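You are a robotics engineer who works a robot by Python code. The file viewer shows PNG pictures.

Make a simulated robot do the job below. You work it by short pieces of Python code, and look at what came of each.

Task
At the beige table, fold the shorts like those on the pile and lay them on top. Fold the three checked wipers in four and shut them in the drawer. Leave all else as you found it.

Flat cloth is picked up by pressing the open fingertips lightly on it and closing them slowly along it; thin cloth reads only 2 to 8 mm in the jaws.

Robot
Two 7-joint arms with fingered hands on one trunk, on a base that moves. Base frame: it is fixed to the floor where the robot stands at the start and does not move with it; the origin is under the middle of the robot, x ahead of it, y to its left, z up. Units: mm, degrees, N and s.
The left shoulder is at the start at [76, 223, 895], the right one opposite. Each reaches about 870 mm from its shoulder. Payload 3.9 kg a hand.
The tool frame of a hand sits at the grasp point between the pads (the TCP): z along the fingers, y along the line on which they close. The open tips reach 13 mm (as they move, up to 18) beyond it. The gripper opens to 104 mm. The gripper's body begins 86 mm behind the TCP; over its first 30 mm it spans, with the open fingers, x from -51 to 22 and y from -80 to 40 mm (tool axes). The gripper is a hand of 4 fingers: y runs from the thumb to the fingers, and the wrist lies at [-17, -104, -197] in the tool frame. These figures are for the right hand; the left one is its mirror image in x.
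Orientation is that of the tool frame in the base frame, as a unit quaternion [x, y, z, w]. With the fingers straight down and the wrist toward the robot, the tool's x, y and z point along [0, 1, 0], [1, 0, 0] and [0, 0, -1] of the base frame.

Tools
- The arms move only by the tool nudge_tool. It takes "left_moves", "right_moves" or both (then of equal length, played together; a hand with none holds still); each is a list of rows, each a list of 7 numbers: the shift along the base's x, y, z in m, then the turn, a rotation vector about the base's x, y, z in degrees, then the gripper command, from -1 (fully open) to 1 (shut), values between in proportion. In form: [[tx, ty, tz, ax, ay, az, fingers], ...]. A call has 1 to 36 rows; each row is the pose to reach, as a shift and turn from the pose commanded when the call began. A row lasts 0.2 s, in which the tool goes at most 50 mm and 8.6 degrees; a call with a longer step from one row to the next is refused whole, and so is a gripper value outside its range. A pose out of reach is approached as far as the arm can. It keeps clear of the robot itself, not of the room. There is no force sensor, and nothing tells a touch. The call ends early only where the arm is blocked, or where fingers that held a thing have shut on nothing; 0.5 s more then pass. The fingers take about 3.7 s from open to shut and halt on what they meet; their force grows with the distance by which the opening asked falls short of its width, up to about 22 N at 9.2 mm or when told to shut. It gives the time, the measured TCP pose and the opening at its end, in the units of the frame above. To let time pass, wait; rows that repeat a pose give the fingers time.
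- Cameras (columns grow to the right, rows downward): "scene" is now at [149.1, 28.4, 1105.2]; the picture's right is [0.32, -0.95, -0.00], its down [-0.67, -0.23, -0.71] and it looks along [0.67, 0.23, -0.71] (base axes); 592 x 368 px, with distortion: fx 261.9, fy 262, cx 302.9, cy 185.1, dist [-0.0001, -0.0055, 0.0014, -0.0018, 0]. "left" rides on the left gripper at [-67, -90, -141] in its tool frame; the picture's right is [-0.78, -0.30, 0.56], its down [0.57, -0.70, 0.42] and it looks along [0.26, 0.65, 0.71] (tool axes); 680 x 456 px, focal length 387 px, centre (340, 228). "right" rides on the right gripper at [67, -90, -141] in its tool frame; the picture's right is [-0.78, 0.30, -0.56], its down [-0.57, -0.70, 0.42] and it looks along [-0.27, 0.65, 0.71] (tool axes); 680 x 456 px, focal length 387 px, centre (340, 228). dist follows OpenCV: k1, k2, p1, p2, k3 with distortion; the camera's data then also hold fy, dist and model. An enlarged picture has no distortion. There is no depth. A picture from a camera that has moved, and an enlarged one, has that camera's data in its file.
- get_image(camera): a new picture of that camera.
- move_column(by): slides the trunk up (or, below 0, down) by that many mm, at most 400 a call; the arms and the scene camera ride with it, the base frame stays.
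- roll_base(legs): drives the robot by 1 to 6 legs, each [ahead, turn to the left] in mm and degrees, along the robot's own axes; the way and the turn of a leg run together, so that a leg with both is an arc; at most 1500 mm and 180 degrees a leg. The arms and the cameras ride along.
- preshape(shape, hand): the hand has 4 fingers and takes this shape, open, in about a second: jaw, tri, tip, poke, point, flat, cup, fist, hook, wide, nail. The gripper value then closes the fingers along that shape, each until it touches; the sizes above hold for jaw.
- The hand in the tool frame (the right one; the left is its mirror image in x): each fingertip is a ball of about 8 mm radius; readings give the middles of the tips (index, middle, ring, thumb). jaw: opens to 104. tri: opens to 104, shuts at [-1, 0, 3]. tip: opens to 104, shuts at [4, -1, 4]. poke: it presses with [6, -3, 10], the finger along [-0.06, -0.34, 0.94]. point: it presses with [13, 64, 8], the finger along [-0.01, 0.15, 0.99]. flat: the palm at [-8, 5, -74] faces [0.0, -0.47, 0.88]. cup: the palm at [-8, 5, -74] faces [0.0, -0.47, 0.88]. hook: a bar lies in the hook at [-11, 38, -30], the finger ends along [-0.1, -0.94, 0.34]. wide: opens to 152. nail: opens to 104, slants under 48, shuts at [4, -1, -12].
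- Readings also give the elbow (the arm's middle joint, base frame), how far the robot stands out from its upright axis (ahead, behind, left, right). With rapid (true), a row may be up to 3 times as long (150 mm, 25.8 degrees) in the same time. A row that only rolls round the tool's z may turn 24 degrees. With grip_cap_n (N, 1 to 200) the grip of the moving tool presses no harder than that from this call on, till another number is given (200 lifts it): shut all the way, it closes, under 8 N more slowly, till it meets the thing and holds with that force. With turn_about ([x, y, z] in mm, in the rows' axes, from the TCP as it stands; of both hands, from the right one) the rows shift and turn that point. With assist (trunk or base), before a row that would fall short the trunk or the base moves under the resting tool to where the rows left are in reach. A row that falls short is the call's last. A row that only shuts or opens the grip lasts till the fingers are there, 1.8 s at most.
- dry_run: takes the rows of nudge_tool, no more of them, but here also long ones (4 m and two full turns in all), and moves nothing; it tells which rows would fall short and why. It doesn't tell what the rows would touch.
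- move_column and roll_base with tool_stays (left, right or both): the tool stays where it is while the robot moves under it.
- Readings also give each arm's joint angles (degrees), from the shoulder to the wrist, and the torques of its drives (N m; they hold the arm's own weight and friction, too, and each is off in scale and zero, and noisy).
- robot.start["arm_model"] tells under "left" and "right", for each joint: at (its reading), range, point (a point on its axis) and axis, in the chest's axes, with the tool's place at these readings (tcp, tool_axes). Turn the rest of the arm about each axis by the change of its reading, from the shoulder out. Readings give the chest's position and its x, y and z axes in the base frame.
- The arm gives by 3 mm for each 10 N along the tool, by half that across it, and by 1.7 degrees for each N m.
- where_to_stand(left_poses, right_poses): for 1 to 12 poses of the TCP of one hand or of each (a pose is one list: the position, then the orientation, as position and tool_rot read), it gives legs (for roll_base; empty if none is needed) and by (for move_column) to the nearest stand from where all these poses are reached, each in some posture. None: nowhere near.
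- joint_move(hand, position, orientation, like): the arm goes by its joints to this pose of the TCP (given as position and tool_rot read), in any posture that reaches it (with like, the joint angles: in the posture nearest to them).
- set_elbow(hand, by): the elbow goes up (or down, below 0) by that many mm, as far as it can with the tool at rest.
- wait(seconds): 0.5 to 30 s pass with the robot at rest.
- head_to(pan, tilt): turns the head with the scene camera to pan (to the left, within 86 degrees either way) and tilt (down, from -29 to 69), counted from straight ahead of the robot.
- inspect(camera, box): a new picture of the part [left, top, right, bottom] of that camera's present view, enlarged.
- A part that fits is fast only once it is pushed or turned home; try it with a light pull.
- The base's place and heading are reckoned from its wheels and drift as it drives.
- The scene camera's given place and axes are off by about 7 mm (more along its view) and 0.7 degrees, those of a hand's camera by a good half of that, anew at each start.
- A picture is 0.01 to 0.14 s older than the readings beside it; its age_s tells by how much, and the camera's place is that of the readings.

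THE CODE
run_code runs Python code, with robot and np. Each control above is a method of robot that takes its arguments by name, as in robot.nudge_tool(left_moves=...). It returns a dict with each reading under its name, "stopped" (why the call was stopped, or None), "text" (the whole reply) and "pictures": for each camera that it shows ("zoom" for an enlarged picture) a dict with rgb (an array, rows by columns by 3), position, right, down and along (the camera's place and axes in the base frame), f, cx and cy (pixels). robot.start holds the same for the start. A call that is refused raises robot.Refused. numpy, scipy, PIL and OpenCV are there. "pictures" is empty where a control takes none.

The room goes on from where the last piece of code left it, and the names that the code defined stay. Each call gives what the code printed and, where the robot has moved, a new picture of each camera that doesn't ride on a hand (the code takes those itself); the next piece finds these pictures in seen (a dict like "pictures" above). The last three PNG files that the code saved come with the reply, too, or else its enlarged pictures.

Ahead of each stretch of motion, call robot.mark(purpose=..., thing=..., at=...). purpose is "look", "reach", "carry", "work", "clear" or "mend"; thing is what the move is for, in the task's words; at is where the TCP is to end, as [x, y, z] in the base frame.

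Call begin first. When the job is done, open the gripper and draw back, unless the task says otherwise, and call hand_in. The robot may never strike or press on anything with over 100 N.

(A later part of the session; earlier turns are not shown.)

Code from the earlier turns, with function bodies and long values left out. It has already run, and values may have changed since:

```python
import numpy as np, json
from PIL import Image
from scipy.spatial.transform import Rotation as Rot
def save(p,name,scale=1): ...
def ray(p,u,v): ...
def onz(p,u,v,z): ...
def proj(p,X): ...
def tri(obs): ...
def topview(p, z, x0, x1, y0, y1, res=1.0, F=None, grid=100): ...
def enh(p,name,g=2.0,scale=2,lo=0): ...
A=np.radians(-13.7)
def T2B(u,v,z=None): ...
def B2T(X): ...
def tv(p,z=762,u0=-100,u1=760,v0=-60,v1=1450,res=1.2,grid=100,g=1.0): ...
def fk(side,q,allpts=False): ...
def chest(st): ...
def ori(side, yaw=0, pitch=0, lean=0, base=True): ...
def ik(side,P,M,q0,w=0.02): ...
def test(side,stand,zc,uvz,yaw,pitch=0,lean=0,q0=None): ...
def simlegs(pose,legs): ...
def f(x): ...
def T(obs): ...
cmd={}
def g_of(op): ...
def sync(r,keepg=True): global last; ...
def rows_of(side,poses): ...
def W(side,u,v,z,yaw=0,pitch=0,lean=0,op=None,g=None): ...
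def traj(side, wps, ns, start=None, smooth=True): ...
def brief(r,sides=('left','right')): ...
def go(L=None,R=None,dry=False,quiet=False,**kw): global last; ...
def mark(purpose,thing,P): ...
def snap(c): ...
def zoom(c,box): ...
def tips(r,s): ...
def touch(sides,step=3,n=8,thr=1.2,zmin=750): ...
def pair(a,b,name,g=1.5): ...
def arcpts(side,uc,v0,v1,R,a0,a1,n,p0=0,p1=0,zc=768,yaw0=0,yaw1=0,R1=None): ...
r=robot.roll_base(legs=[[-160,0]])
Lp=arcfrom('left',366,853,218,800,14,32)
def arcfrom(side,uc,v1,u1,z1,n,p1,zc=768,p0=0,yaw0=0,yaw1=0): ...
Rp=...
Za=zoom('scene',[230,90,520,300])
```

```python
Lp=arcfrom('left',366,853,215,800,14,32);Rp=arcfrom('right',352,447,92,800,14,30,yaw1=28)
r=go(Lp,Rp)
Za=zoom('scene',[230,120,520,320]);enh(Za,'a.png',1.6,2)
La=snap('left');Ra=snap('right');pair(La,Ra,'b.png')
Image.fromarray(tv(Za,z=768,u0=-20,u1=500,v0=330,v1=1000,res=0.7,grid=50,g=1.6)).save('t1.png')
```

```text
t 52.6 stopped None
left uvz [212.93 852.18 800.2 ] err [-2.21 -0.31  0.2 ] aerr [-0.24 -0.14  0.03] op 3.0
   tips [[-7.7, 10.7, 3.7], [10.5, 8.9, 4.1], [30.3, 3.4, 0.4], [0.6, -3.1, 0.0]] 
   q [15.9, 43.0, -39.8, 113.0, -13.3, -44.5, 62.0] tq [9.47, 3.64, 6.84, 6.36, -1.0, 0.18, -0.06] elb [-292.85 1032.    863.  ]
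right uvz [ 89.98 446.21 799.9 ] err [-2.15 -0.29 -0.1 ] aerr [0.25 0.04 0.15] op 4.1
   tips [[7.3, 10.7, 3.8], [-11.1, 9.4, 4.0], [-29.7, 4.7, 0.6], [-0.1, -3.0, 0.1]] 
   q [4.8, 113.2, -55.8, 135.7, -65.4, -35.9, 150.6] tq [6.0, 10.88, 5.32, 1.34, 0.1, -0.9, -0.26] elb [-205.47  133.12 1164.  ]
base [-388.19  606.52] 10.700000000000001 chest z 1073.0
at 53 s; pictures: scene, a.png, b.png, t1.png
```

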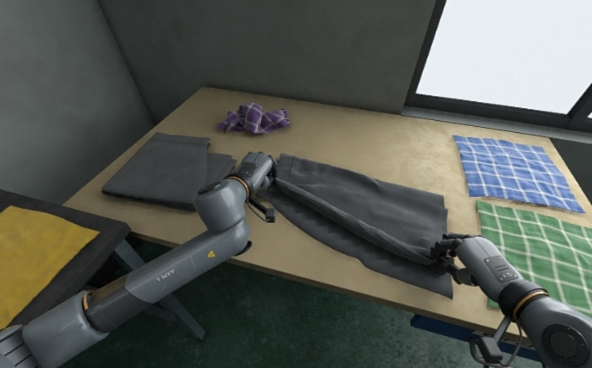

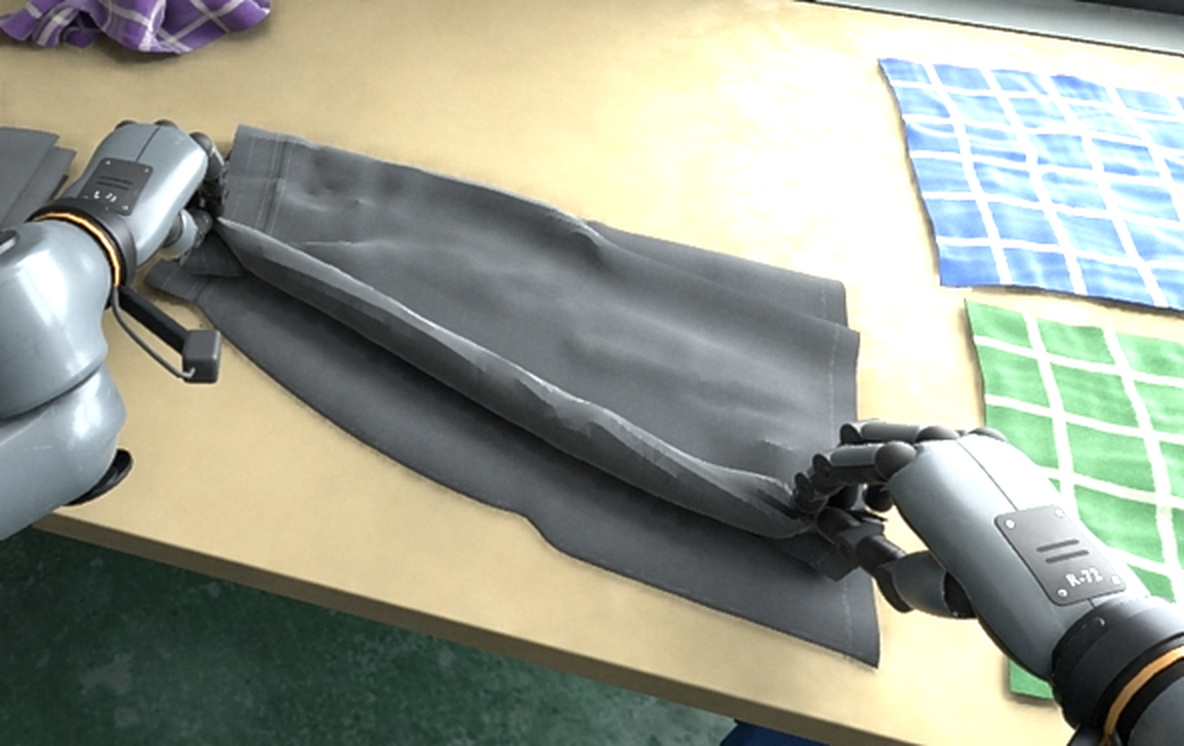

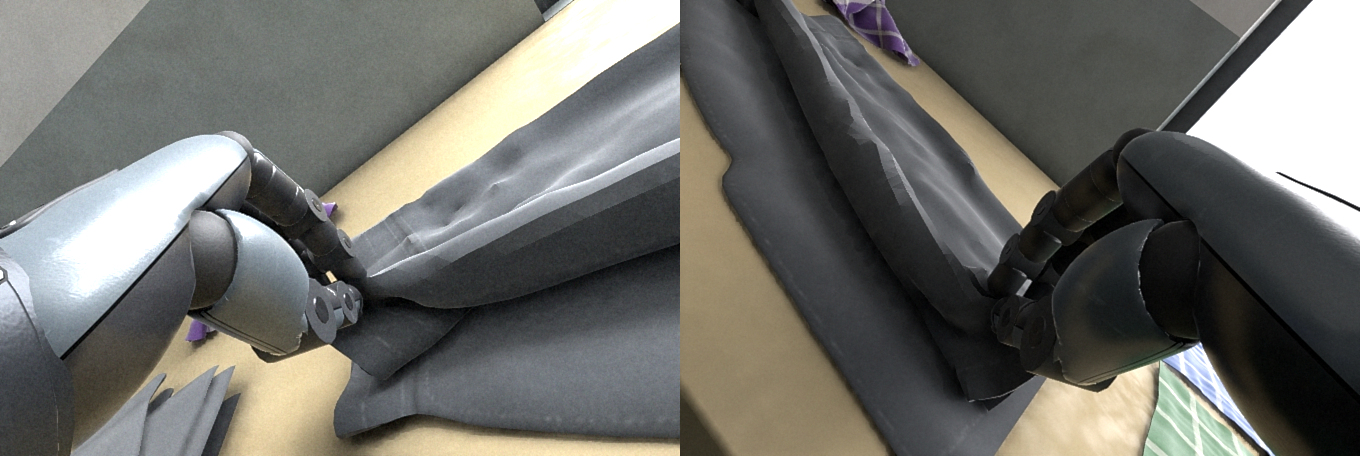

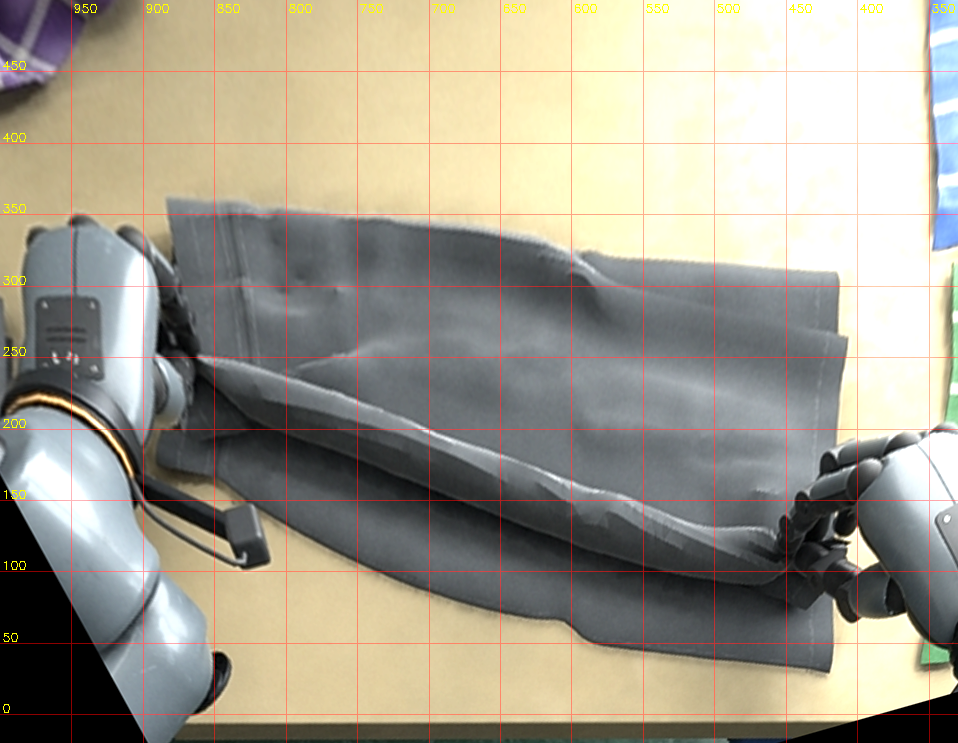

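```python
mark("mend","the shorts' top leg",T2B(325,452,1035))
Lp=traj('left',[W('left',255,852,860,0,18,g=1),W('left',318,848,888,0,0,g=1)],[7,7])
Rp=traj('right',[W('right',175,449,940,16,16,g=1),W('right',325,455,1035,0,0,g=1)],[7,7])
print([round(np.linalg.norm(a[0]-b[0])) for a,b in zip(Lp,Rp)])
d=go(Lp,Rp,dry=True)
if 'every row' in d['text']:
    r=go(Lp,Rp)
    Za=zoom('scene',[230,70,540,300]);enh(Za,'a.png',1.6,2)
    La=snap('left');Ra=snap('right');pair(La,Ra,'b.png')
```

```text
[423, 422, 421, 420, 420, 419, 419, 418, 418, 418, 418, 418, 418, 420]
every row is in reach
left fingertips at the last pose, as now bent (base frame): [[1079.0, 670.0, 884.0], [1083.0, 688.0, 884.0], [1082.0, 708.0, 888.0], [1068.0, 680.0, 888.0]]
right fingertips at the last pose, as now bent (base frame): [[997.0, 301.0, 1031.0], [992.0, 283.0, 1031.0], [981.0, 266.0, 1034.0], [982.0, 297.0, 1035.0]]
t 56.7 stopped None
left uvz [316.28 847.93 888.5 ] err [-1.69  0.34  0.5 ] aerr [-0.04 -0.32  0.05] op 3.0
   tips [[-7.7, 10.7, 3.7], [10.5, 8.9, 4.1], [30.3, 3.4, 0.4], [0.6, -3.1, 0.0]] 
   q [60.2, 36.9, -43.5, 84.6, 44.0, -75.0, 37.8] tq [16.99, 4.76, 7.71, 3.55, -1.23, 0.38, -0.04] elb [-112.74  994.49  989.2 ]
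right uvz [ 322.67  454.35 1034.4 ] err [-2.41 -0.08 -0.6 ] aerr [-0.25 -0.05  0.05] op 4.0
   tips [[7.3, 10.7, 3.8], [-11.1, 9.4, 4.0], [-30.0, 3.9, -0.4], [-0.1, -3.0, 0.1]] 
   q [-48.5, 143.9, 54.9, 94.3, 96.8, -53.7, 55.6] tq [15.43, 1.81, 7.75, -6.25, -1.46, 0.42, -0.21] elb [-103.92  257.82 1251.1 ]
base [-388.09  606.54] 10.700000000000001 chest z 1072.6
at 58 s; pictures: scene, a.png, b.png
```

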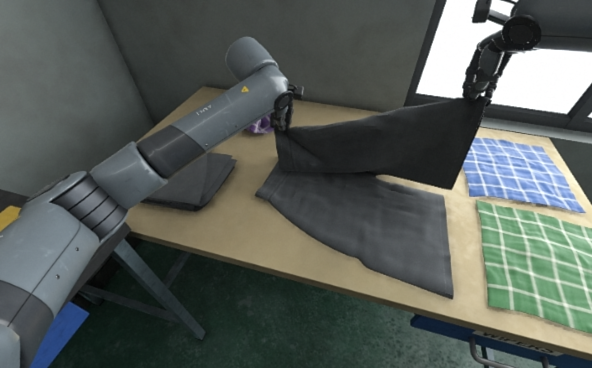

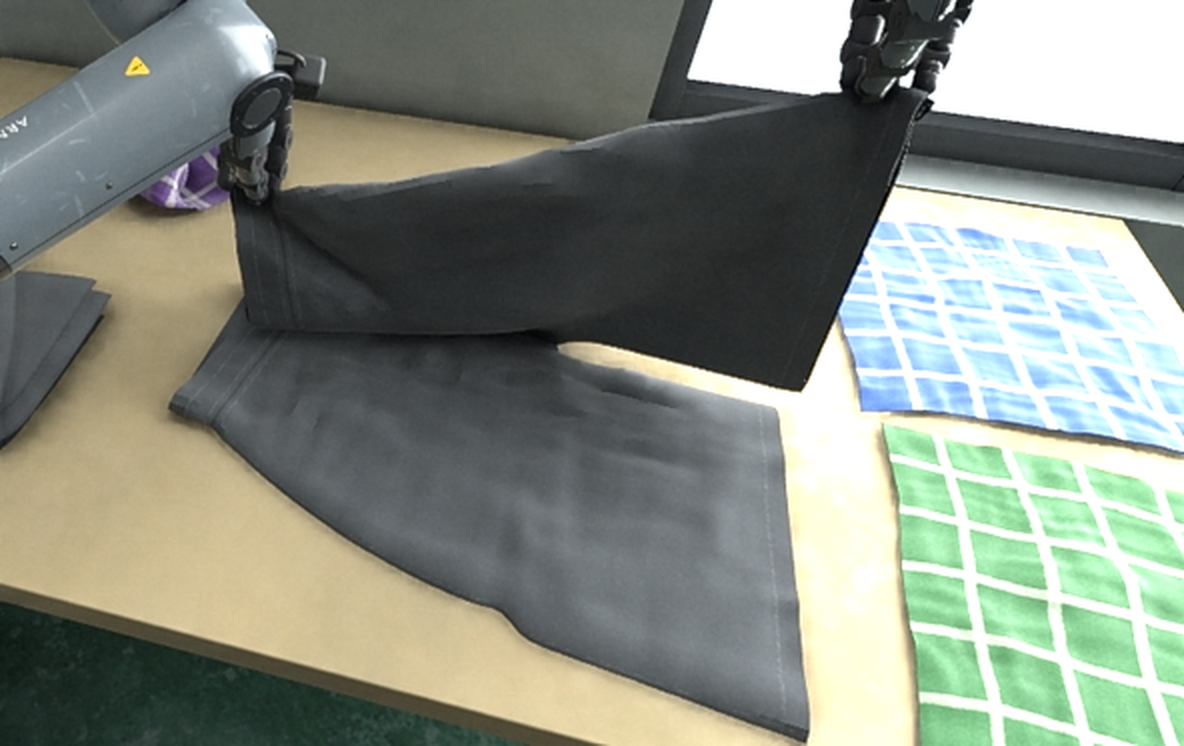

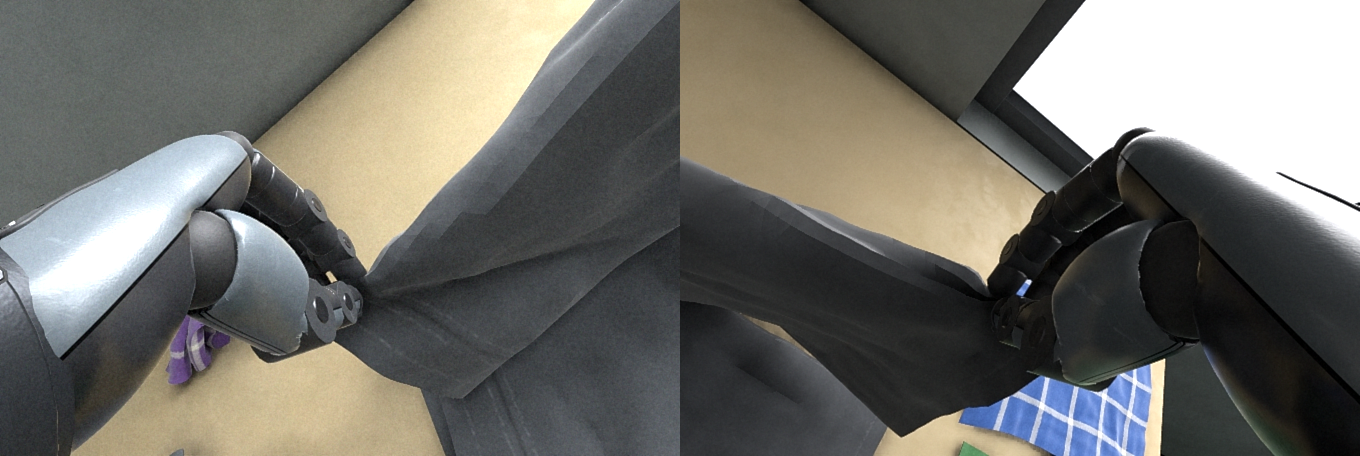

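```python
print('corner',T([(Ra,222,437,1),(Za,804,390,2)]))
print('low inner',B2T(onz(Za,777/2,408/2,765)),'low outer',B2T(onz(Za,808/2,740/2,762)),'waist near',B2T(onz(Za,169/2,406/2,762)))
print('waist bulge',T([(La,465,398,1),(Za,250,325,2)]))
Lp=traj('left',[W('left',305,850,865,0,5,g=1),W('left',255,852,828,0,20,g=1),W('left',198,853,797,0,32,g=1)],[4,6,6])
Rp=traj('right',[W('right',300,450,975,0,4,g=1),W('right',190,448,872,12,18,g=1),W('right',66,447,797,26,30,g=1)],[4,6,6])
print([round(np.linalg.norm(a[0]-b[0])) for a,b in zip(Lp,Rp)])
d=go(Lp,Rp,dry=True)
```

```text
corner (array([293.4 , 408.51, 806.63]), array([0.5, 0.5]))
low inner [312.16 410.86 765.  ] low outer [ 34.29 415.42 762.  ] waist near [181.12 893.38 762.  ]
waist bulge (array([283.88, 850.58, 771.3 ]), array([6.9, 6.9]))
[418, 416, 415, 415, 414, 413, 412, 411, 411, 412, 413, 415, 417, 420, 423, 427]
every row is in reach
left fingertips at the last pose, as now bent (base frame): [[964.0, 703.0, 799.0], [968.0, 721.0, 799.0], [966.0, 741.0, 799.0], [953.0, 714.0, 796.0]]
right fingertips at the last pose, as now bent (base frame): [[741.0, 360.0, 799.0], [744.0, 341.0, 798.0], [741.0, 321.0, 799.0], [729.0, 349.0, 795.0]]
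at 58 s; pictures: scene
```

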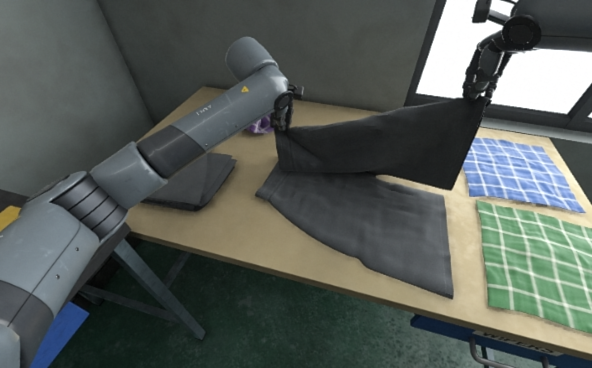

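```python
Lp=traj('left',[W('left',335,850,880,0,0,g=1),W('left',320,850,865,0,5,g=1),W('left',255,852,833,0,20,g=1),W('left',185,853,797,0,32,g=1)],[4,2,6,6])
Rp=traj('right',[W('right',362,452,1000,0,0,g=1),W('right',330,451,975,0,4,g=1),W('right',200,448,872,12,18,g=1),W('right',88,447,797,26,30,g=1)],[4,2,6,6])
print([round(np.linalg.norm(a[0]-b[0])) for a,b in zip(Lp,Rp)])
d=go(Lp,Rp,dry=True)
if 'every row' in d['text']:
    mark("work","fold the shorts leg on leg",T2B(88,447,797))
    r=go(Lp,Rp)
    Za=zoom('scene',[230,120,520,320]);enh(Za,'a.png',1.6,2)
    La=snap('left');Ra=snap('right');pair(La,Ra,'b.png')
    Image.fromarray(tv(Za,z=768,u0=-20,u1=500,v0=330,v1=1000,res=0.7,grid=50,g=1.6)).save('t1.png')
```

```text
[420, 419, 418, 417, 415, 414, 412, 410, 409, 409, 409, 410, 411, 412, 413, 415, 416, 417]
right hand would fall short: row 2, 3, 4 (row 2: joint 1, 2 at its end (1 is at the shoulder); short by 11.0 mm and 0.0 degrees; another posture of the arm reaches the last pose; with assist the robot looks for a place from which the rows are in reach)
left fingertips at the last pose, as now bent (base frame): [[952.0, 706.0, 799.0], [955.0, 725.0, 799.0], [954.0, 744.0, 799.0], [941.0, 717.0, 796.0]]
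right fingertips at the last pose, as now bent (base frame): [[762.0, 355.0, 799.0], [765.0, 336.0, 798.0], [762.0, 316.0, 799.0], [750.0, 344.0, 795.0]]
at 58 s; pictures: scene
```

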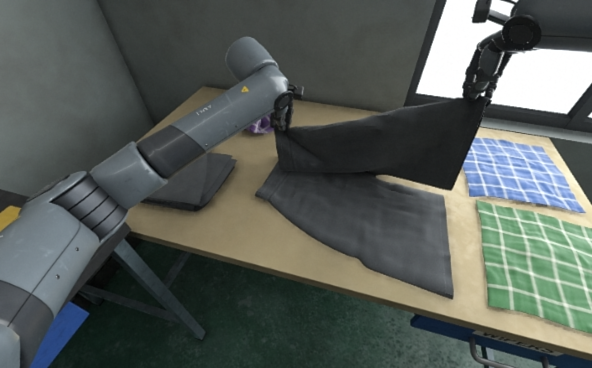

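```python
Rp=traj('right',[W('right',362,452,1000,0,16,g=1),W('right',330,451,975,2,16,g=1),W('right',200,448,872,14,20,g=1),W('right',88,447,797,26,30,g=1)],[4,2,6,6])
d=go(Lp,Rp,dry=True)
if 'every row' in d['text']:
    mark("work","fold the shorts leg on leg",T2B(88,447,797))
    r=go(Lp,Rp)
    Za=zoom('scene',[230,120,520,320]);enh(Za,'a.png',1.6,2)
    La=snap('left');Ra=snap('right');pair(La,Ra,'b.png')
    Image.fromarray(tv(Za,z=768,u0=-20,u1=500,v0=330,v1=1000,res=0.7,grid=50,g=1.6)).save('t1.png')
```

```text
every row is in reach
left fingertips at the last pose, as now bent (base frame): [[952.0, 706.0, 799.0], [955.0, 725.0, 799.0], [954.0, 744.0, 799.0], [941.0, 717.0, 796.0]]
right fingertips at the last pose, as now bent (base frame): [[762.0, 355.0, 799.0], [765.0, 336.0, 798.0], [762.0, 316.0, 799.0], [750.0, 344.0, 795.0]]
t 62.4 stopped None
left uvz [182.76 852.23 797.3 ] err [-2.36 -0.22  0.3 ] aerr [-0.05  0.07 -0.26] op 2.9
   tips [[-7.7, 10.7, 3.7], [10.5, 8.9, 4.1], [30.3, 3.4, 0.4], [0.6, -3.1, 0.0]] 
   q [11.9, 46.9, -40.2, 118.3, -15.4, -44.9, 64.6] tq [9.17, 3.79, 6.4, 6.33, -1.06, 0.22, -0.01] elb [-316.45 1044.78  869.  ]
right uvz [ 85.69 446.09 797.7 ] err [-2.46 -0.34  0.7 ] aerr [ 0.1  -0.24 -0.35] op 3.9
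   tips [[7.3, 10.7, 3.8], [-11.1, 9.4, 4.0], [-30.0, 3.9, -0.4], [-0.1, -3.0, 0.1]] 
   q [-58.1, 106.7, 7.2, 133.5, -60.2, -36.3, 142.8] tq [4.88, 4.63, 6.04, 2.47, -0.03, -0.73, -0.26] elb [-221.61  124.15 1142.1 ]
base [-388.17  606.42] 10.700000000000001 chest z 1072.9
at 63 s; pictures: scene, a.png, b.png, t1.png
```

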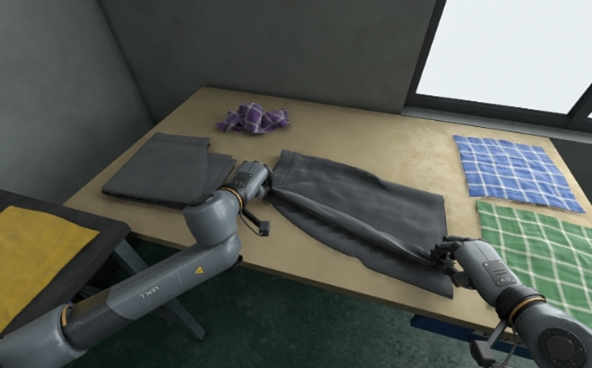

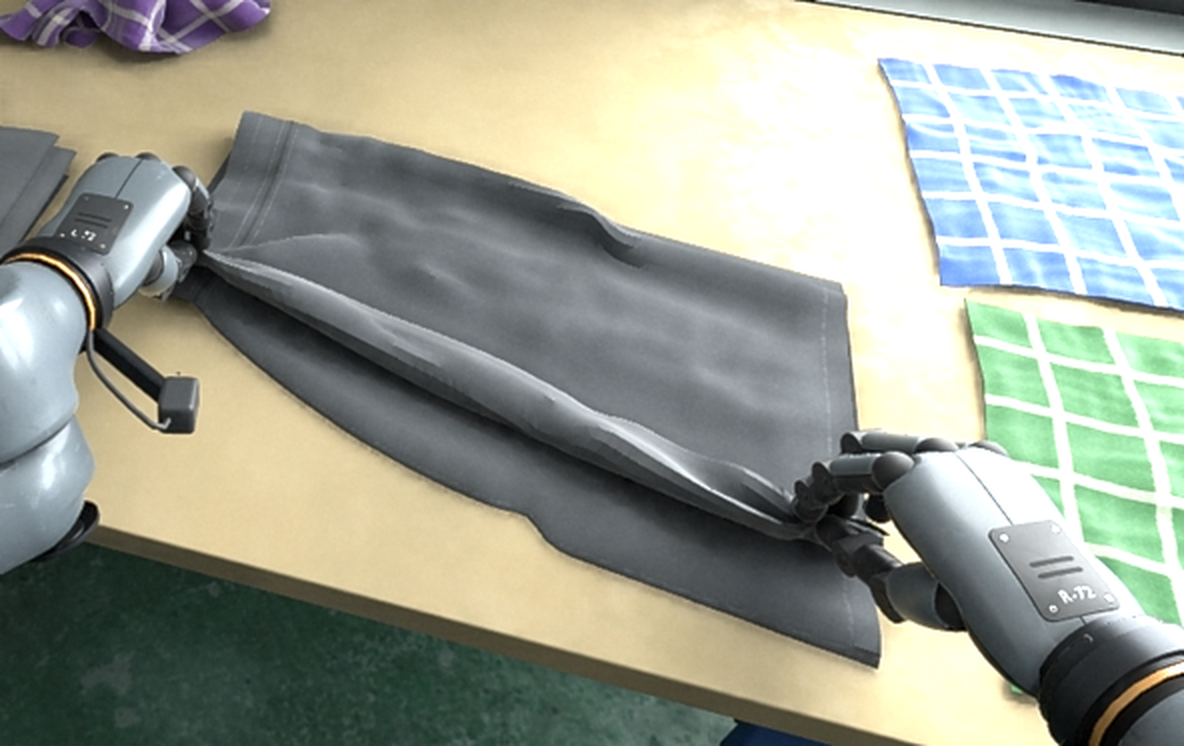

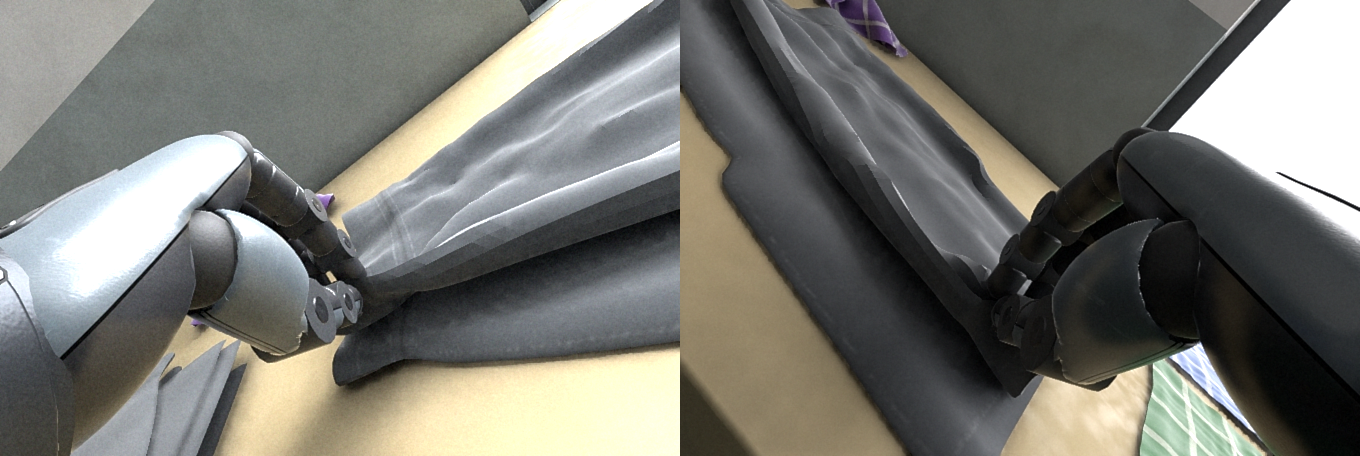

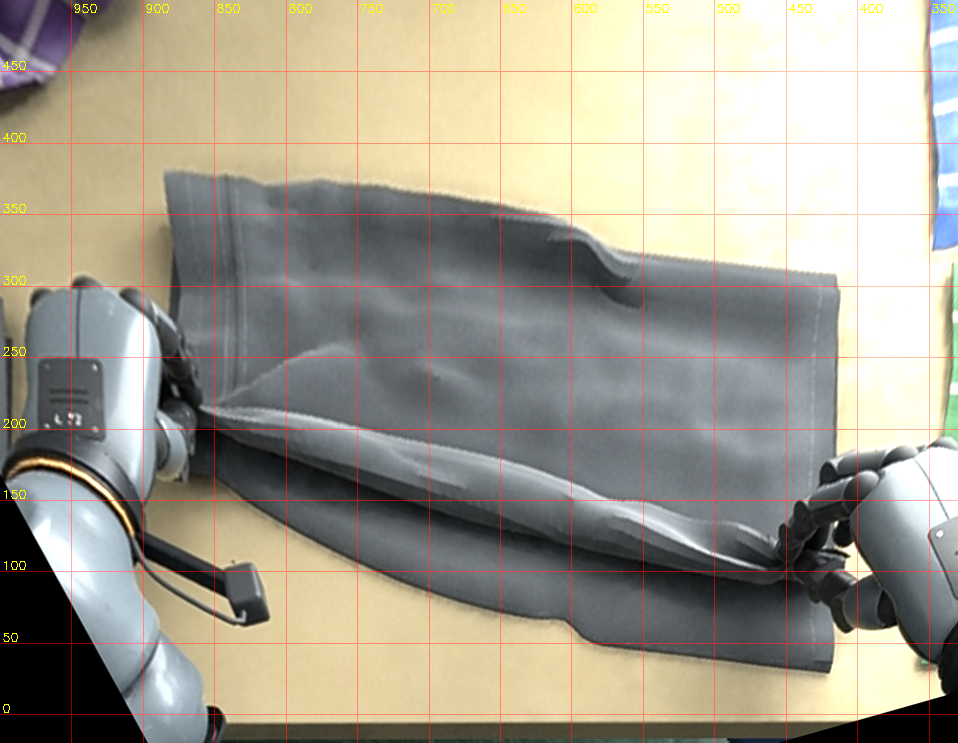

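```python
Lp=traj('left',[W('left',178,853,800,0,46,g=1),W('left',172,853,803,0,46,op=26),W('left',120,853,812,0,40,op=30),W('left',95,858,850,0,25,op=40)],[3,5,4,3])
Rp=traj('right',[W('right',74,447,800,32,42,g=1),W('right',68,447,803,34,42,op=26),W('right',25,440,812,42,36,op=30),W('right',10,420,850,48,20,op=40)],[3,5,4,3])
d=go(Lp,Rp,dry=True)
```

```text
right hand would fall short: row 12, 13, 14, 15 (row 12: joint 7 at its end (1 is at the shoulder); short by 12.0 mm and 3.0 degrees; another posture of the arm reaches the last pose; with assist the robot looks for a place from which the rows are in reach)
left fingertips at the last pose, as now bent (base frame): [[865.0, 732.0, 851.0], [869.0, 751.0, 850.0], [868.0, 771.0, 852.0], [854.0, 743.0, 849.0]]
right fingertips at the last pose, as now bent (base frame): [[675.0, 350.0, 850.0], [685.0, 334.0, 850.0], [690.0, 314.0, 851.0], [668.0, 335.0, 849.0]]
at 63 s; pictures: scene
```

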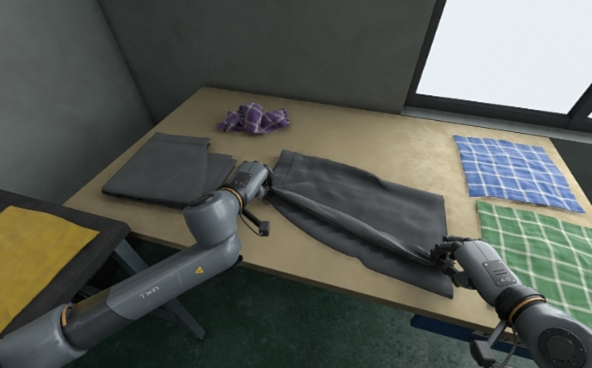

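```python
Lp=traj('left',[W('left',178,853,800,0,46,g=1),W('left',172,853,803,0,46,op=26),W('left',125,853,812,0,40,op=30),W('left',120,865,870,0,20,op=45)],[3,5,4,4])
Rp=traj('right',[W('right',74,447,800,32,42,g=1),W('right',68,447,803,34,42,op=26),W('right',36,443,812,38,32,op=30),W('right',45,425,870,38,8,op=45)],[3,5,4,4])
d=go(Lp,Rp,dry=True)
if 'every row' in d['text']:
    mark("clear","the shorts",T2B(45,425,870))
    r=go(Lp,Rp)
    Za=zoom('scene',[230,120,520,320]);enh(Za,'a.png',1.6,2)
    La=snap('left');Ra=snap('right');pair(La,Ra,'b.png')
    Image.fromarray(tv(Za,z=768,u0=-20,u1=500,v0=330,v1=1000,res=0.7,grid=50,g=1.6)).save('t1.png')
```

```text
right hand would fall short: row 14, 15, 16 (row 14: joint 7 at its end (1 is at the shoulder); short by 15.0 mm and 6.0 degrees; another posture of the arm reaches the last pose; with assist the robot looks for a place from which the rows are in reach)
left fingertips at the last pose, as now bent (base frame): [[892.0, 733.0, 870.0], [895.0, 752.0, 870.0], [894.0, 771.0, 872.0], [880.0, 744.0, 869.0]]
right fingertips at the last pose, as now bent (base frame): [[713.0, 345.0, 867.0], [720.0, 328.0, 867.0], [721.0, 308.0, 870.0], [703.0, 332.0, 869.0]]
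at 63 s; pictures: scene
```

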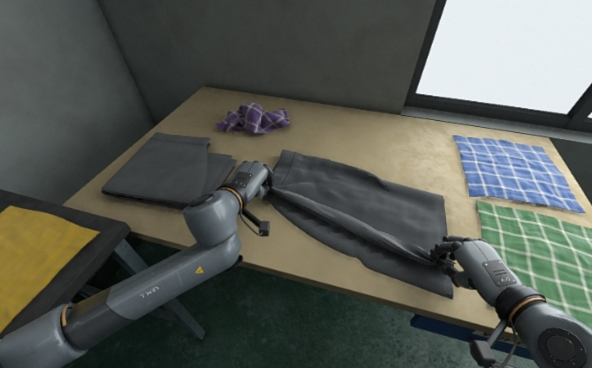

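```python
for end in [W('right',60,425,870,38,30,op=45),W('right',80,420,875,38,30,op=45),W('right',36,443,830,38,32,op=30)]:
    Rp=traj('right',[W('right',74,447,800,32,42,g=1),W('right',68,447,803,34,42,op=26),W('right',36,443,812,38,32,op=30),end],[3,5,4,4])
    d=go(Lp,Rp,dry=True)
    if 'every row' in d['text']:
        mark("clear","the shorts",end[0])
        r=go(Lp,Rp)
        Za=zoom('scene',[230,120,520,320]);enh(Za,'a.png',1.6,2)
        La=snap('left');Ra=snap('right');pair(La,Ra,'b.png')
        Image.fromarray(tv(Za,z=768,u0=-20,u1=500,v0=330,v1=1000,res=0.7,grid=50,g=1.6)).save('t1.png')
        break
```

```text
right hand would fall short: row 14, 15, 16 (row 14: joint 7 at its end (1 is at the shoulder); short by 16.0 mm and 1.0 degrees; another posture of the arm reaches the last pose; with assist the robot looks for a place from which the rows are in reach)
left fingertips at the last pose, as now bent (base frame): [[892.0, 733.0, 870.0], [895.0, 752.0, 870.0], [894.0, 771.0, 872.0], [880.0, 744.0, 869.0]]
right fingertips at the last pose, as now bent (base frame): [[727.0, 342.0, 872.0], [734.0, 324.0, 871.0], [736.0, 304.0, 872.0], [718.0, 329.0, 868.0]]
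right hand would fall short: row 14, 15, 16 (row 14: joint 7 at its end (1 is at the shoulder); short by 19.0 mm and 1.0 degrees; another posture of the arm reaches the last pose; with assist the robot looks for a place from which the rows are in reach)
left fingertips at the last pose, as now bent (base frame): [[892.0, 733.0, 870.0], [895.0, 752.0, 870.0], [894.0, 771.0, 872.0], [880.0, 744.0, 869.0]]
right fingertips at the last pose, as now bent (base frame): [[745.0, 332.0, 877.0], [752.0, 315.0, 876.0], [754.0, 294.0, 877.0], [736.0, 319.0, 873.0]]
right hand would fall short: row 16 (row 16: joint 7 at its end (1 is at the shoulder); short by 6.0 mm and 0.0 degrees; another posture of the arm reaches the last pose; with assist the robot looks for a place from which the rows are in reach)
left fingertips at the last pose, as now bent (base frame): [[892.0, 733.0, 870.0], [895.0, 752.0, 870.0], [894.0, 771.0, 872.0], [880.0, 744.0, 869.0]]
right fingertips at the last pose, as now bent (base frame): [[708.0, 365.0, 832.0], [715.0, 347.0, 832.0], [716.0, 327.0, 832.0], [699.0, 352.0, 828.0]]
at 63 s; pictures: scene
```

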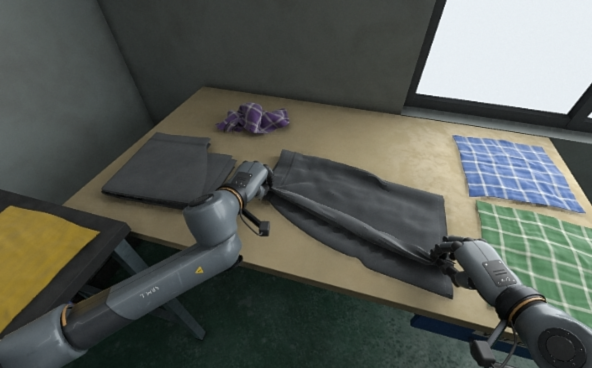

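```python
mark("clear","the shorts",T2B(36,443,900))
r=go(Lp[:12],Rp[:12])
r=robot.move_column(by=90);sync(r)
Za=zoom('scene',[230,140,520,340]);enh(Za,'a.png',1.6,2)
La=snap('left');Ra=snap('right');pair(La,Ra,'b.png')
Image.fromarray(tv(Za,z=768,u0=-20,u1=500,v0=330,v1=1000,res=0.7,grid=50,g=1.6)).save('t1.png')
```

```text
t 65.6 stopped None
left uvz [122.93 853.19 812.3 ] err [-1.97  0.67  0.3 ] aerr [-0.3  -0.03  0.02] op 30.0
   tips [[-8.9, 21.3, 4.4], [10.6, 22.7, 4.4], [31.4, 22.7, 0.5], [0.9, -24.5, 2.9]] 
   q [-5.0, 46.3, -34.1, 126.4, -34.5, -37.8, 71.3] tq [5.72, 3.1, 4.64, 7.19, -0.8, 0.14, -0.04] elb [-395.73 1032.66  857.  ]
right uvz [ 33.91 442.73 812.  ] err [-2.1   0.23  0.  ] aerr [-0.19 -0.22 -0.07] op 28.6
   tips [[9.0, 23.5, 3.6], [-10.8, 22.2, 3.7], [-30.9, 22.5, -0.3], [-0.3, -22.6, 3.0]] 
   q [-11.8, 128.3, -44.2, 138.2, -85.4, -45.7, 171.6] tq [5.06, 9.61, 4.01, 0.38, 0.12, -0.99, -0.19] elb [-195.68  169.37 1227.  ]
base [-388.17  606.42] 10.700000000000001 chest z 1072.1
at 67 s; pictures: scene, a.png, b.png, t1.png
```

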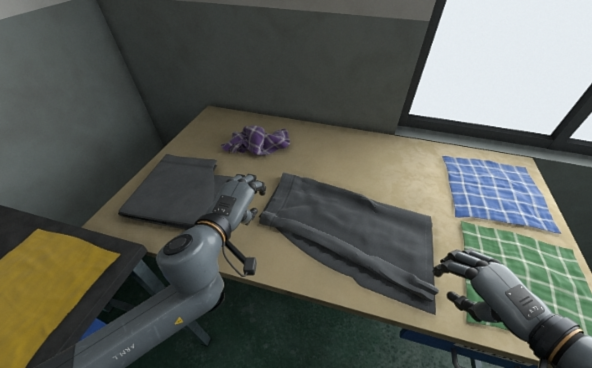

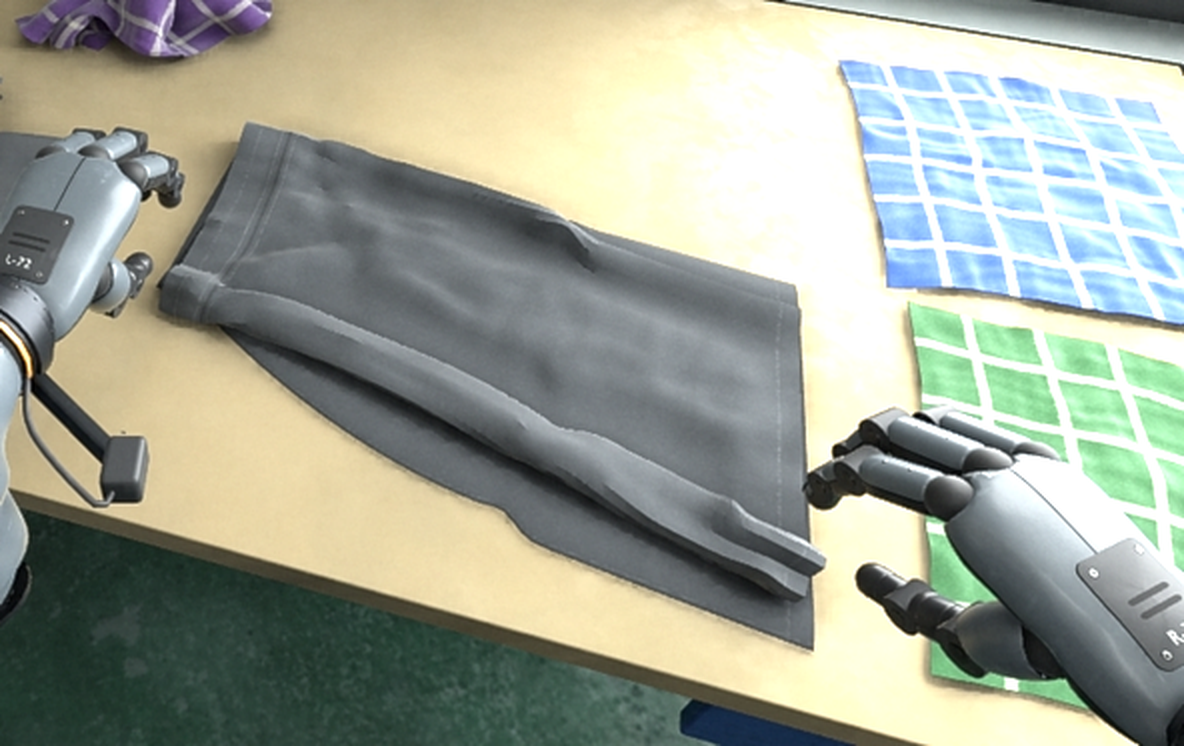

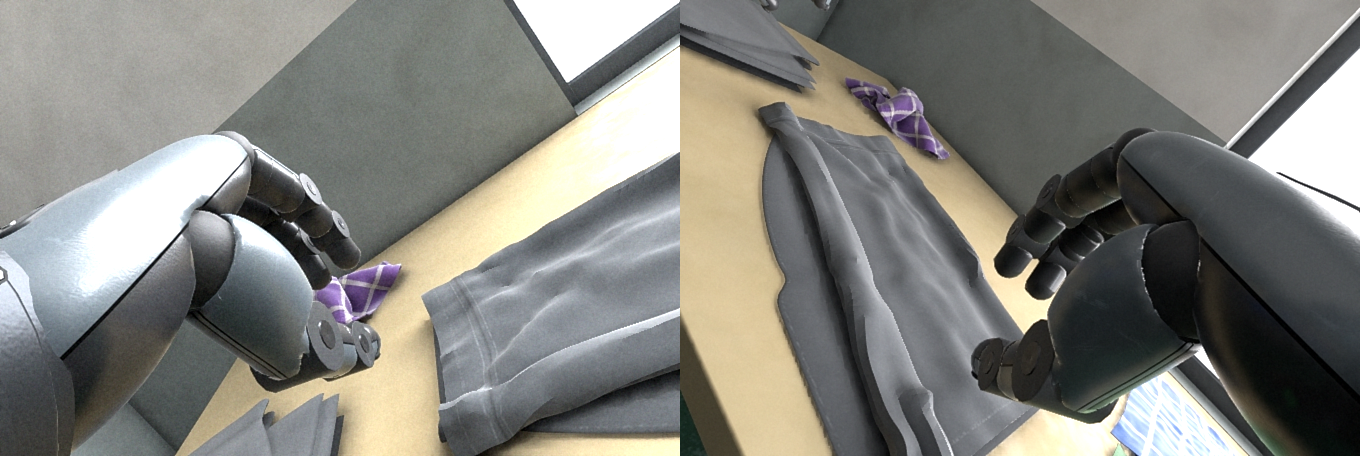

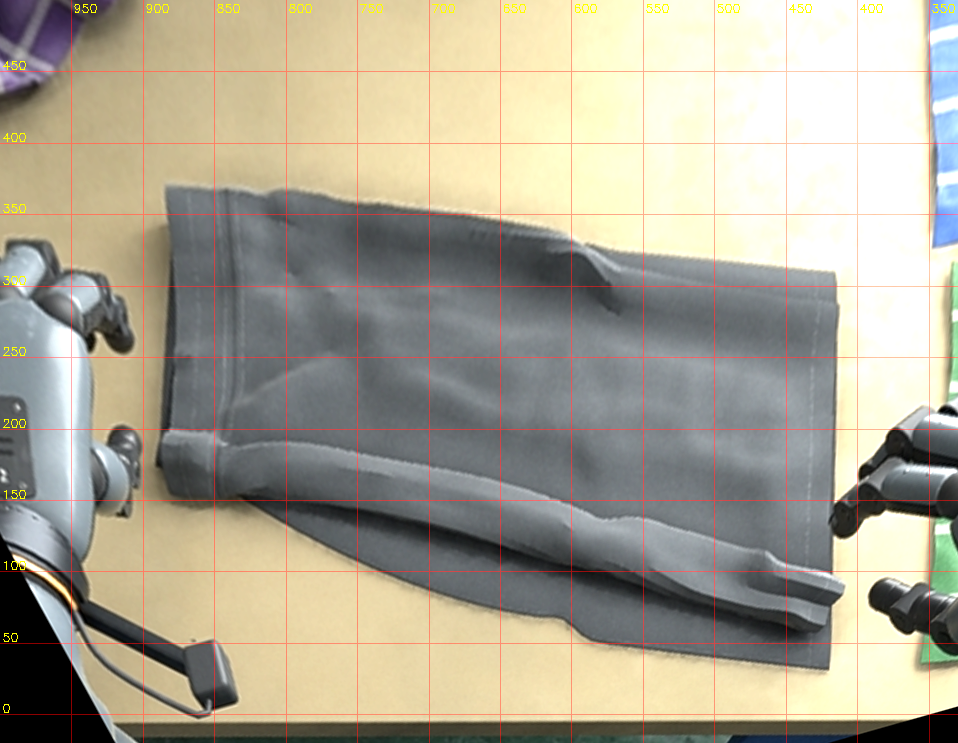

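```python
Z1=zoom('scene',[375,255,455,325]);enh(Z1,'a.png',1.8,2)
Z2=zoom('scene',[245,185,335,255]);enh(Z2,'b.png',1.8,2)
Z3=zoom('left',[400,260,680,456]);enh(Z3,'c.png',1.6,1.5)
```

```text
at 67 s; pictures: a.png, b.png, c.png
```

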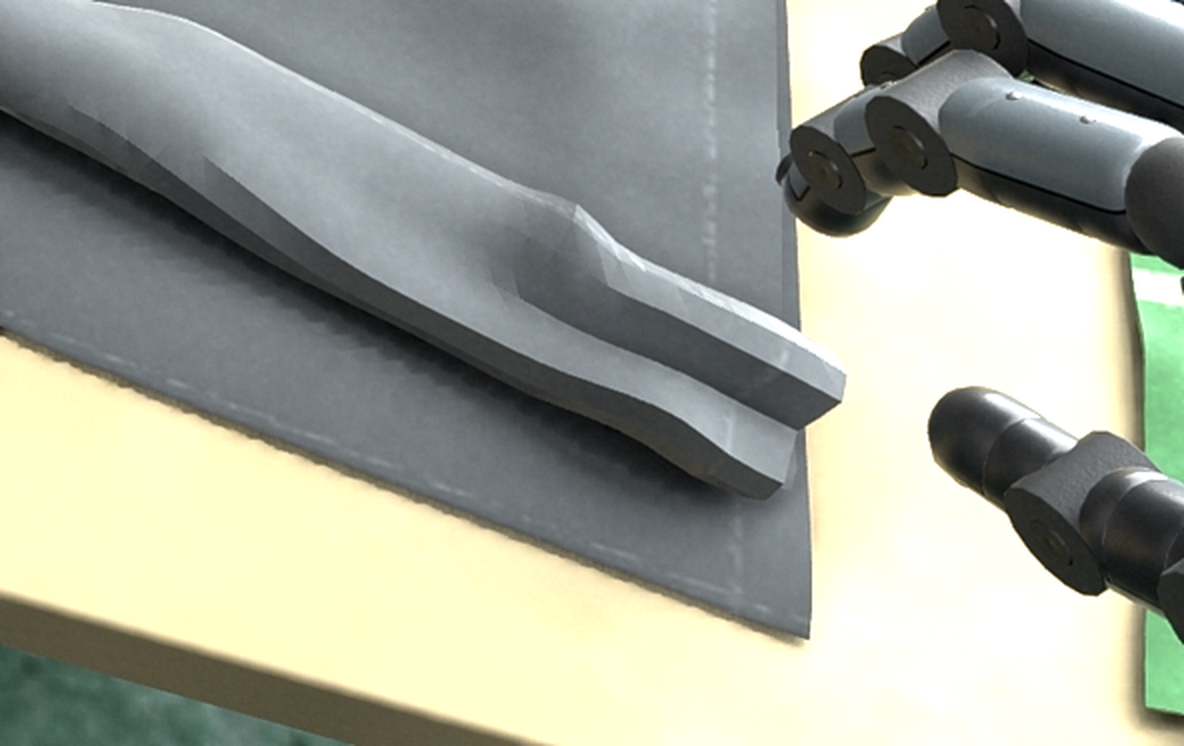

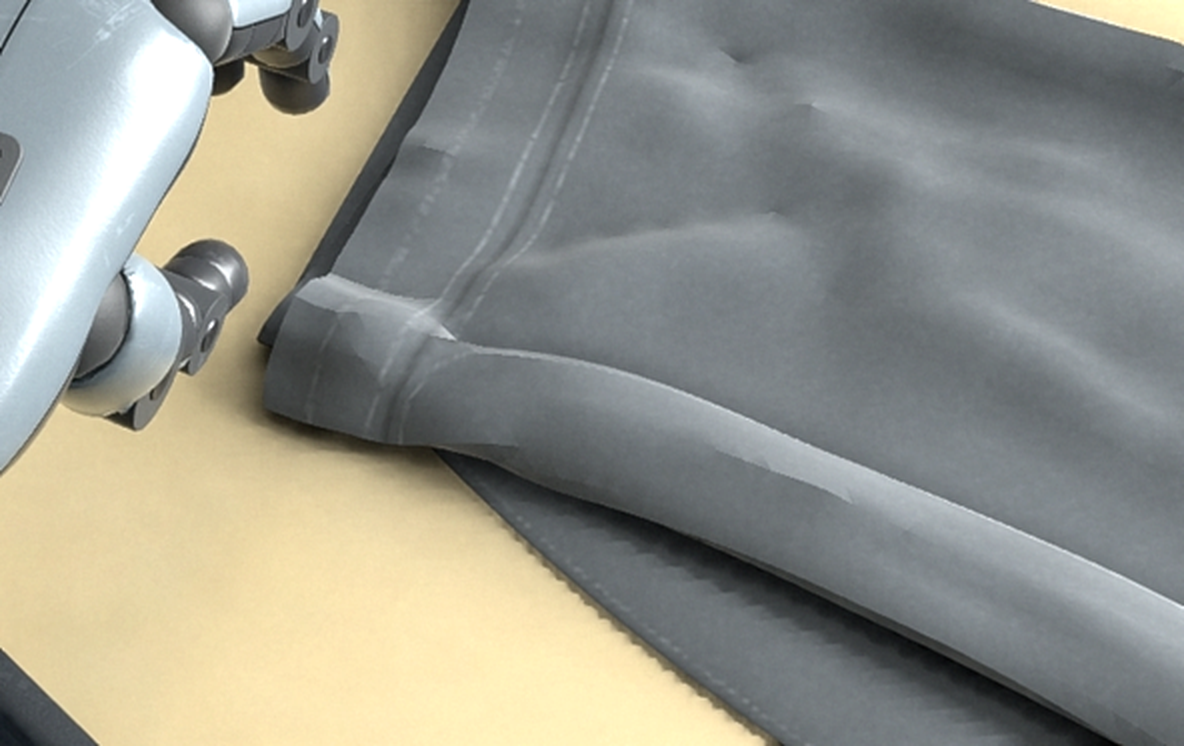

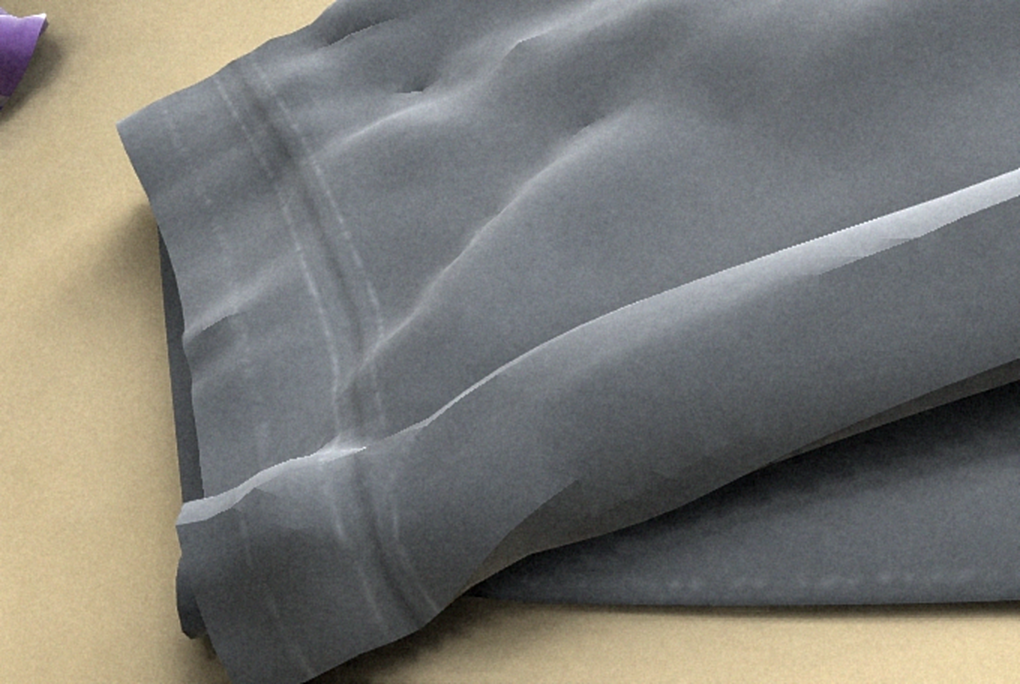

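```python
def onv(p,u,v,vv):
    o,d=ray(p,u,v);ot=B2T(o);dt=B2T(o+d)-ot;return ot+dt*(vv-ot[1])/dt[1]
def onu(p,u,v,uu):
    o,d=ray(p,u,v);ot=B2T(o);dt=B2T(o+d)-ot;return ot+dt*(uu-ot[0])/dt[0]
print(B2T(Z1['position']),B2T(onz(Z1,404,318.5,760)))
for q in [(800,325),(845,378),(843,398),(800,428),(783,483),(765,498)]: print(q,onv(Z1,q[0]/2,q[1]/2,419))
print('ridge',T([(Z2,305,283,2),(Z3,178,513,1.5)]),'nose',T([(Z2,397,443,2),(Z3,420,630,1.5)]),'lower',T([(Z2,260,342,2),(Z3,190,638,1.5)]),'seamtop',T([(Z2,420,318,2),(Z3,350,450,1.5)]))
print('far corner',T([(Za,247,122,2),(Z3,118,124,1.5)]))
Z4=zoom('right',[60,200,380,456]);enh(Z4,'a.png',1.8,1.5)
print('bump',T([(Z1,578,207,2),(Ra,238,390,1)]))
```

```text
[-233.41  642.5  1370.  ] [ 34.71 416.84 760.  ]
(800, 325) [ 96.18 419.   772.99]
(845, 378) [ 74.8  419.   794.94]
(843, 398) [ 71.28 419.   793.11]
(800, 428) [ 74.71 419.   769.08]
(783, 483) [ 67.25 419.   757.58]
(765, 498) [ 68.14 419.   746.72]
ridge (array([178.36, 871.54, 790.91]), array([4.3, 4.3])) nose (array([143.39, 836.56, 780.37]), array([1.7, 1.7])) lower (array([168.09, 881.53, 775.17]), array([4.8, 4.8])) seamtop (array([174.29, 837.82, 790.69]), array([4.9, 4.9]))
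far corner (array([346.13, 870.62, 790.21]), array([3.4, 3.4]))
bump (array([107.08, 468.56, 769.04]), array([6.6, 6.6]))
at 67 s; pictures: a.png
```

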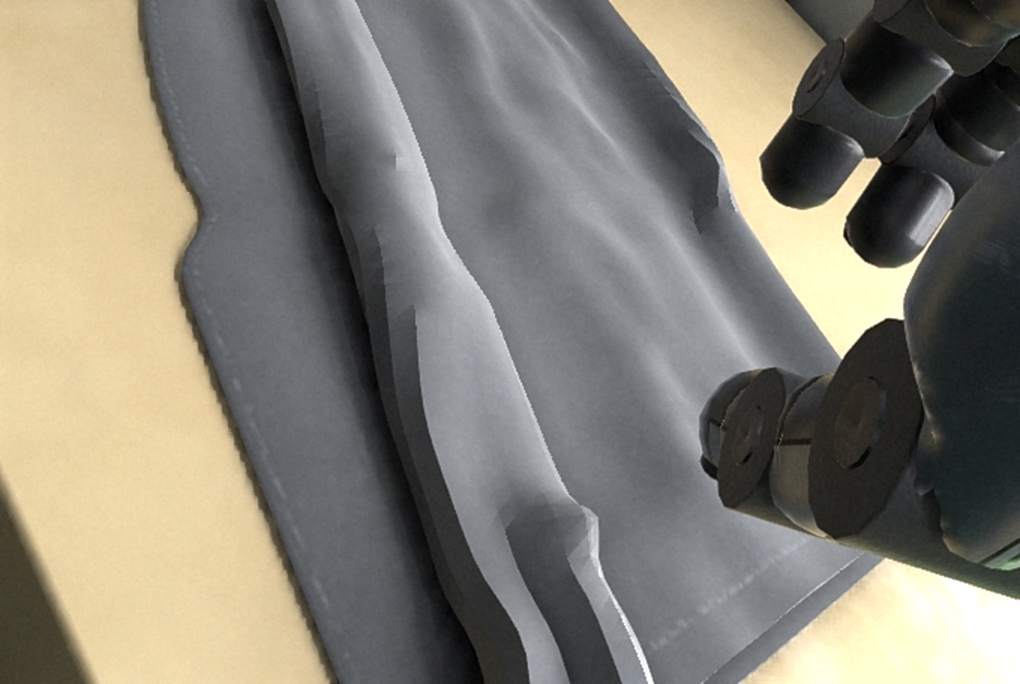

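```python
def Wt(side,tip,u,v,z,yaw=0,pitch=0,lean=0,op=None,g=None):
    # pose with tool-frame point tip at (u,v,z)
    P,M,gg=W(side,u,v,z,yaw,pitch,lean,op,g);return (P-M@np.array(tip,float),M,gg)
def stand():
    b=last['robot x, y, heading'];t=B2T(b[:2]);return (t[0],t[1],b[2]-np.degrees(A))
def ikw(side,pose,q0=None,st=None,zc=None):
    st=st or stand();zc=zc or last['chest position'][2]
    u0,v0,h=st;Rz=Rot.from_euler('z',h+np.degrees(A),degrees=True).as_matrix()
    P=Rz.T@(pose[0]-T2B(u0,v0,0))-[22,0,zc];M=Rz.T@pose[1];Ct=Rot.from_euler('y',0.024).as_matrix()
    q,e,ea=ik(side,Ct.T@P,Ct.T@M,np.array(q0 if q0 is not None else [45,50,-45,100,40,-70,45],float))
    el=B2T(Rz@(fk(side,q,True)[2][3]+[22,0,zc])+T2B(u0,v0,0))
    return np.round(q),round(float(e),1),round(float(ea),1),np.round(el)
def jm(side,pose,like):
    r=robot.joint_move(hand=side,position=[float(x) for x in pose[0]],orientation=[float(x) for x in Rot.from_matrix(pose[1]).as_quat()],like=[float(x) for x in like])
    sync(r);cmd[side]=(pose[0],pose[1],cmd[side][2]);brief(r,[side]);return r
FR=[0,60,4]
pR=Wt('right',FR,160,505,860,0,-20,g=-1);pL=Wt('left',FR,200,700,860,0,-20,g=-1)
for p in [pR,Wt('right',FR,160,505,780,0,-20),Wt('right',FR,30,505,780,0,-20)]: print(ikw('right',p))
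for p in [pL,Wt('left',FR,200,700,780,0,-20),Wt('left',FR,70,700,780,0,-20)]: print(ikw('left',p))
```

```text
(array([ 27.,  64., -37., 134.,  51., -94.,  72.]), 0.0, 0.0, array([ -99.,  189., 1052.]))
(array([ 22.,  60., -44., 127.,  40., -85.,  71.]), 0.0, 0.0, array([-115.,  195., 1022.]))
(array([ -18.,   16.,  -31.,  141.,   -6., -104.,   38.]), 0.0, 0.0, array([-322.,  326.,  885.]))
(array([ 53.,  30., -55., 105.,  47., -95.,  60.]), 0.0, 0.0, array([-113.,  972., 1035.]))
(array([ 47.,  28., -59.,  99.,  40., -86.,  58.]), 0.0, 0.0, array([-130.,  964., 1003.]))
(array([ 35.,  38., -63., 126.,  32., -94.,  69.]), 0.0, 0.0, array([-196., 1011.,  977.]))
at 67 s; pictures: none, as the robot has not moved
```

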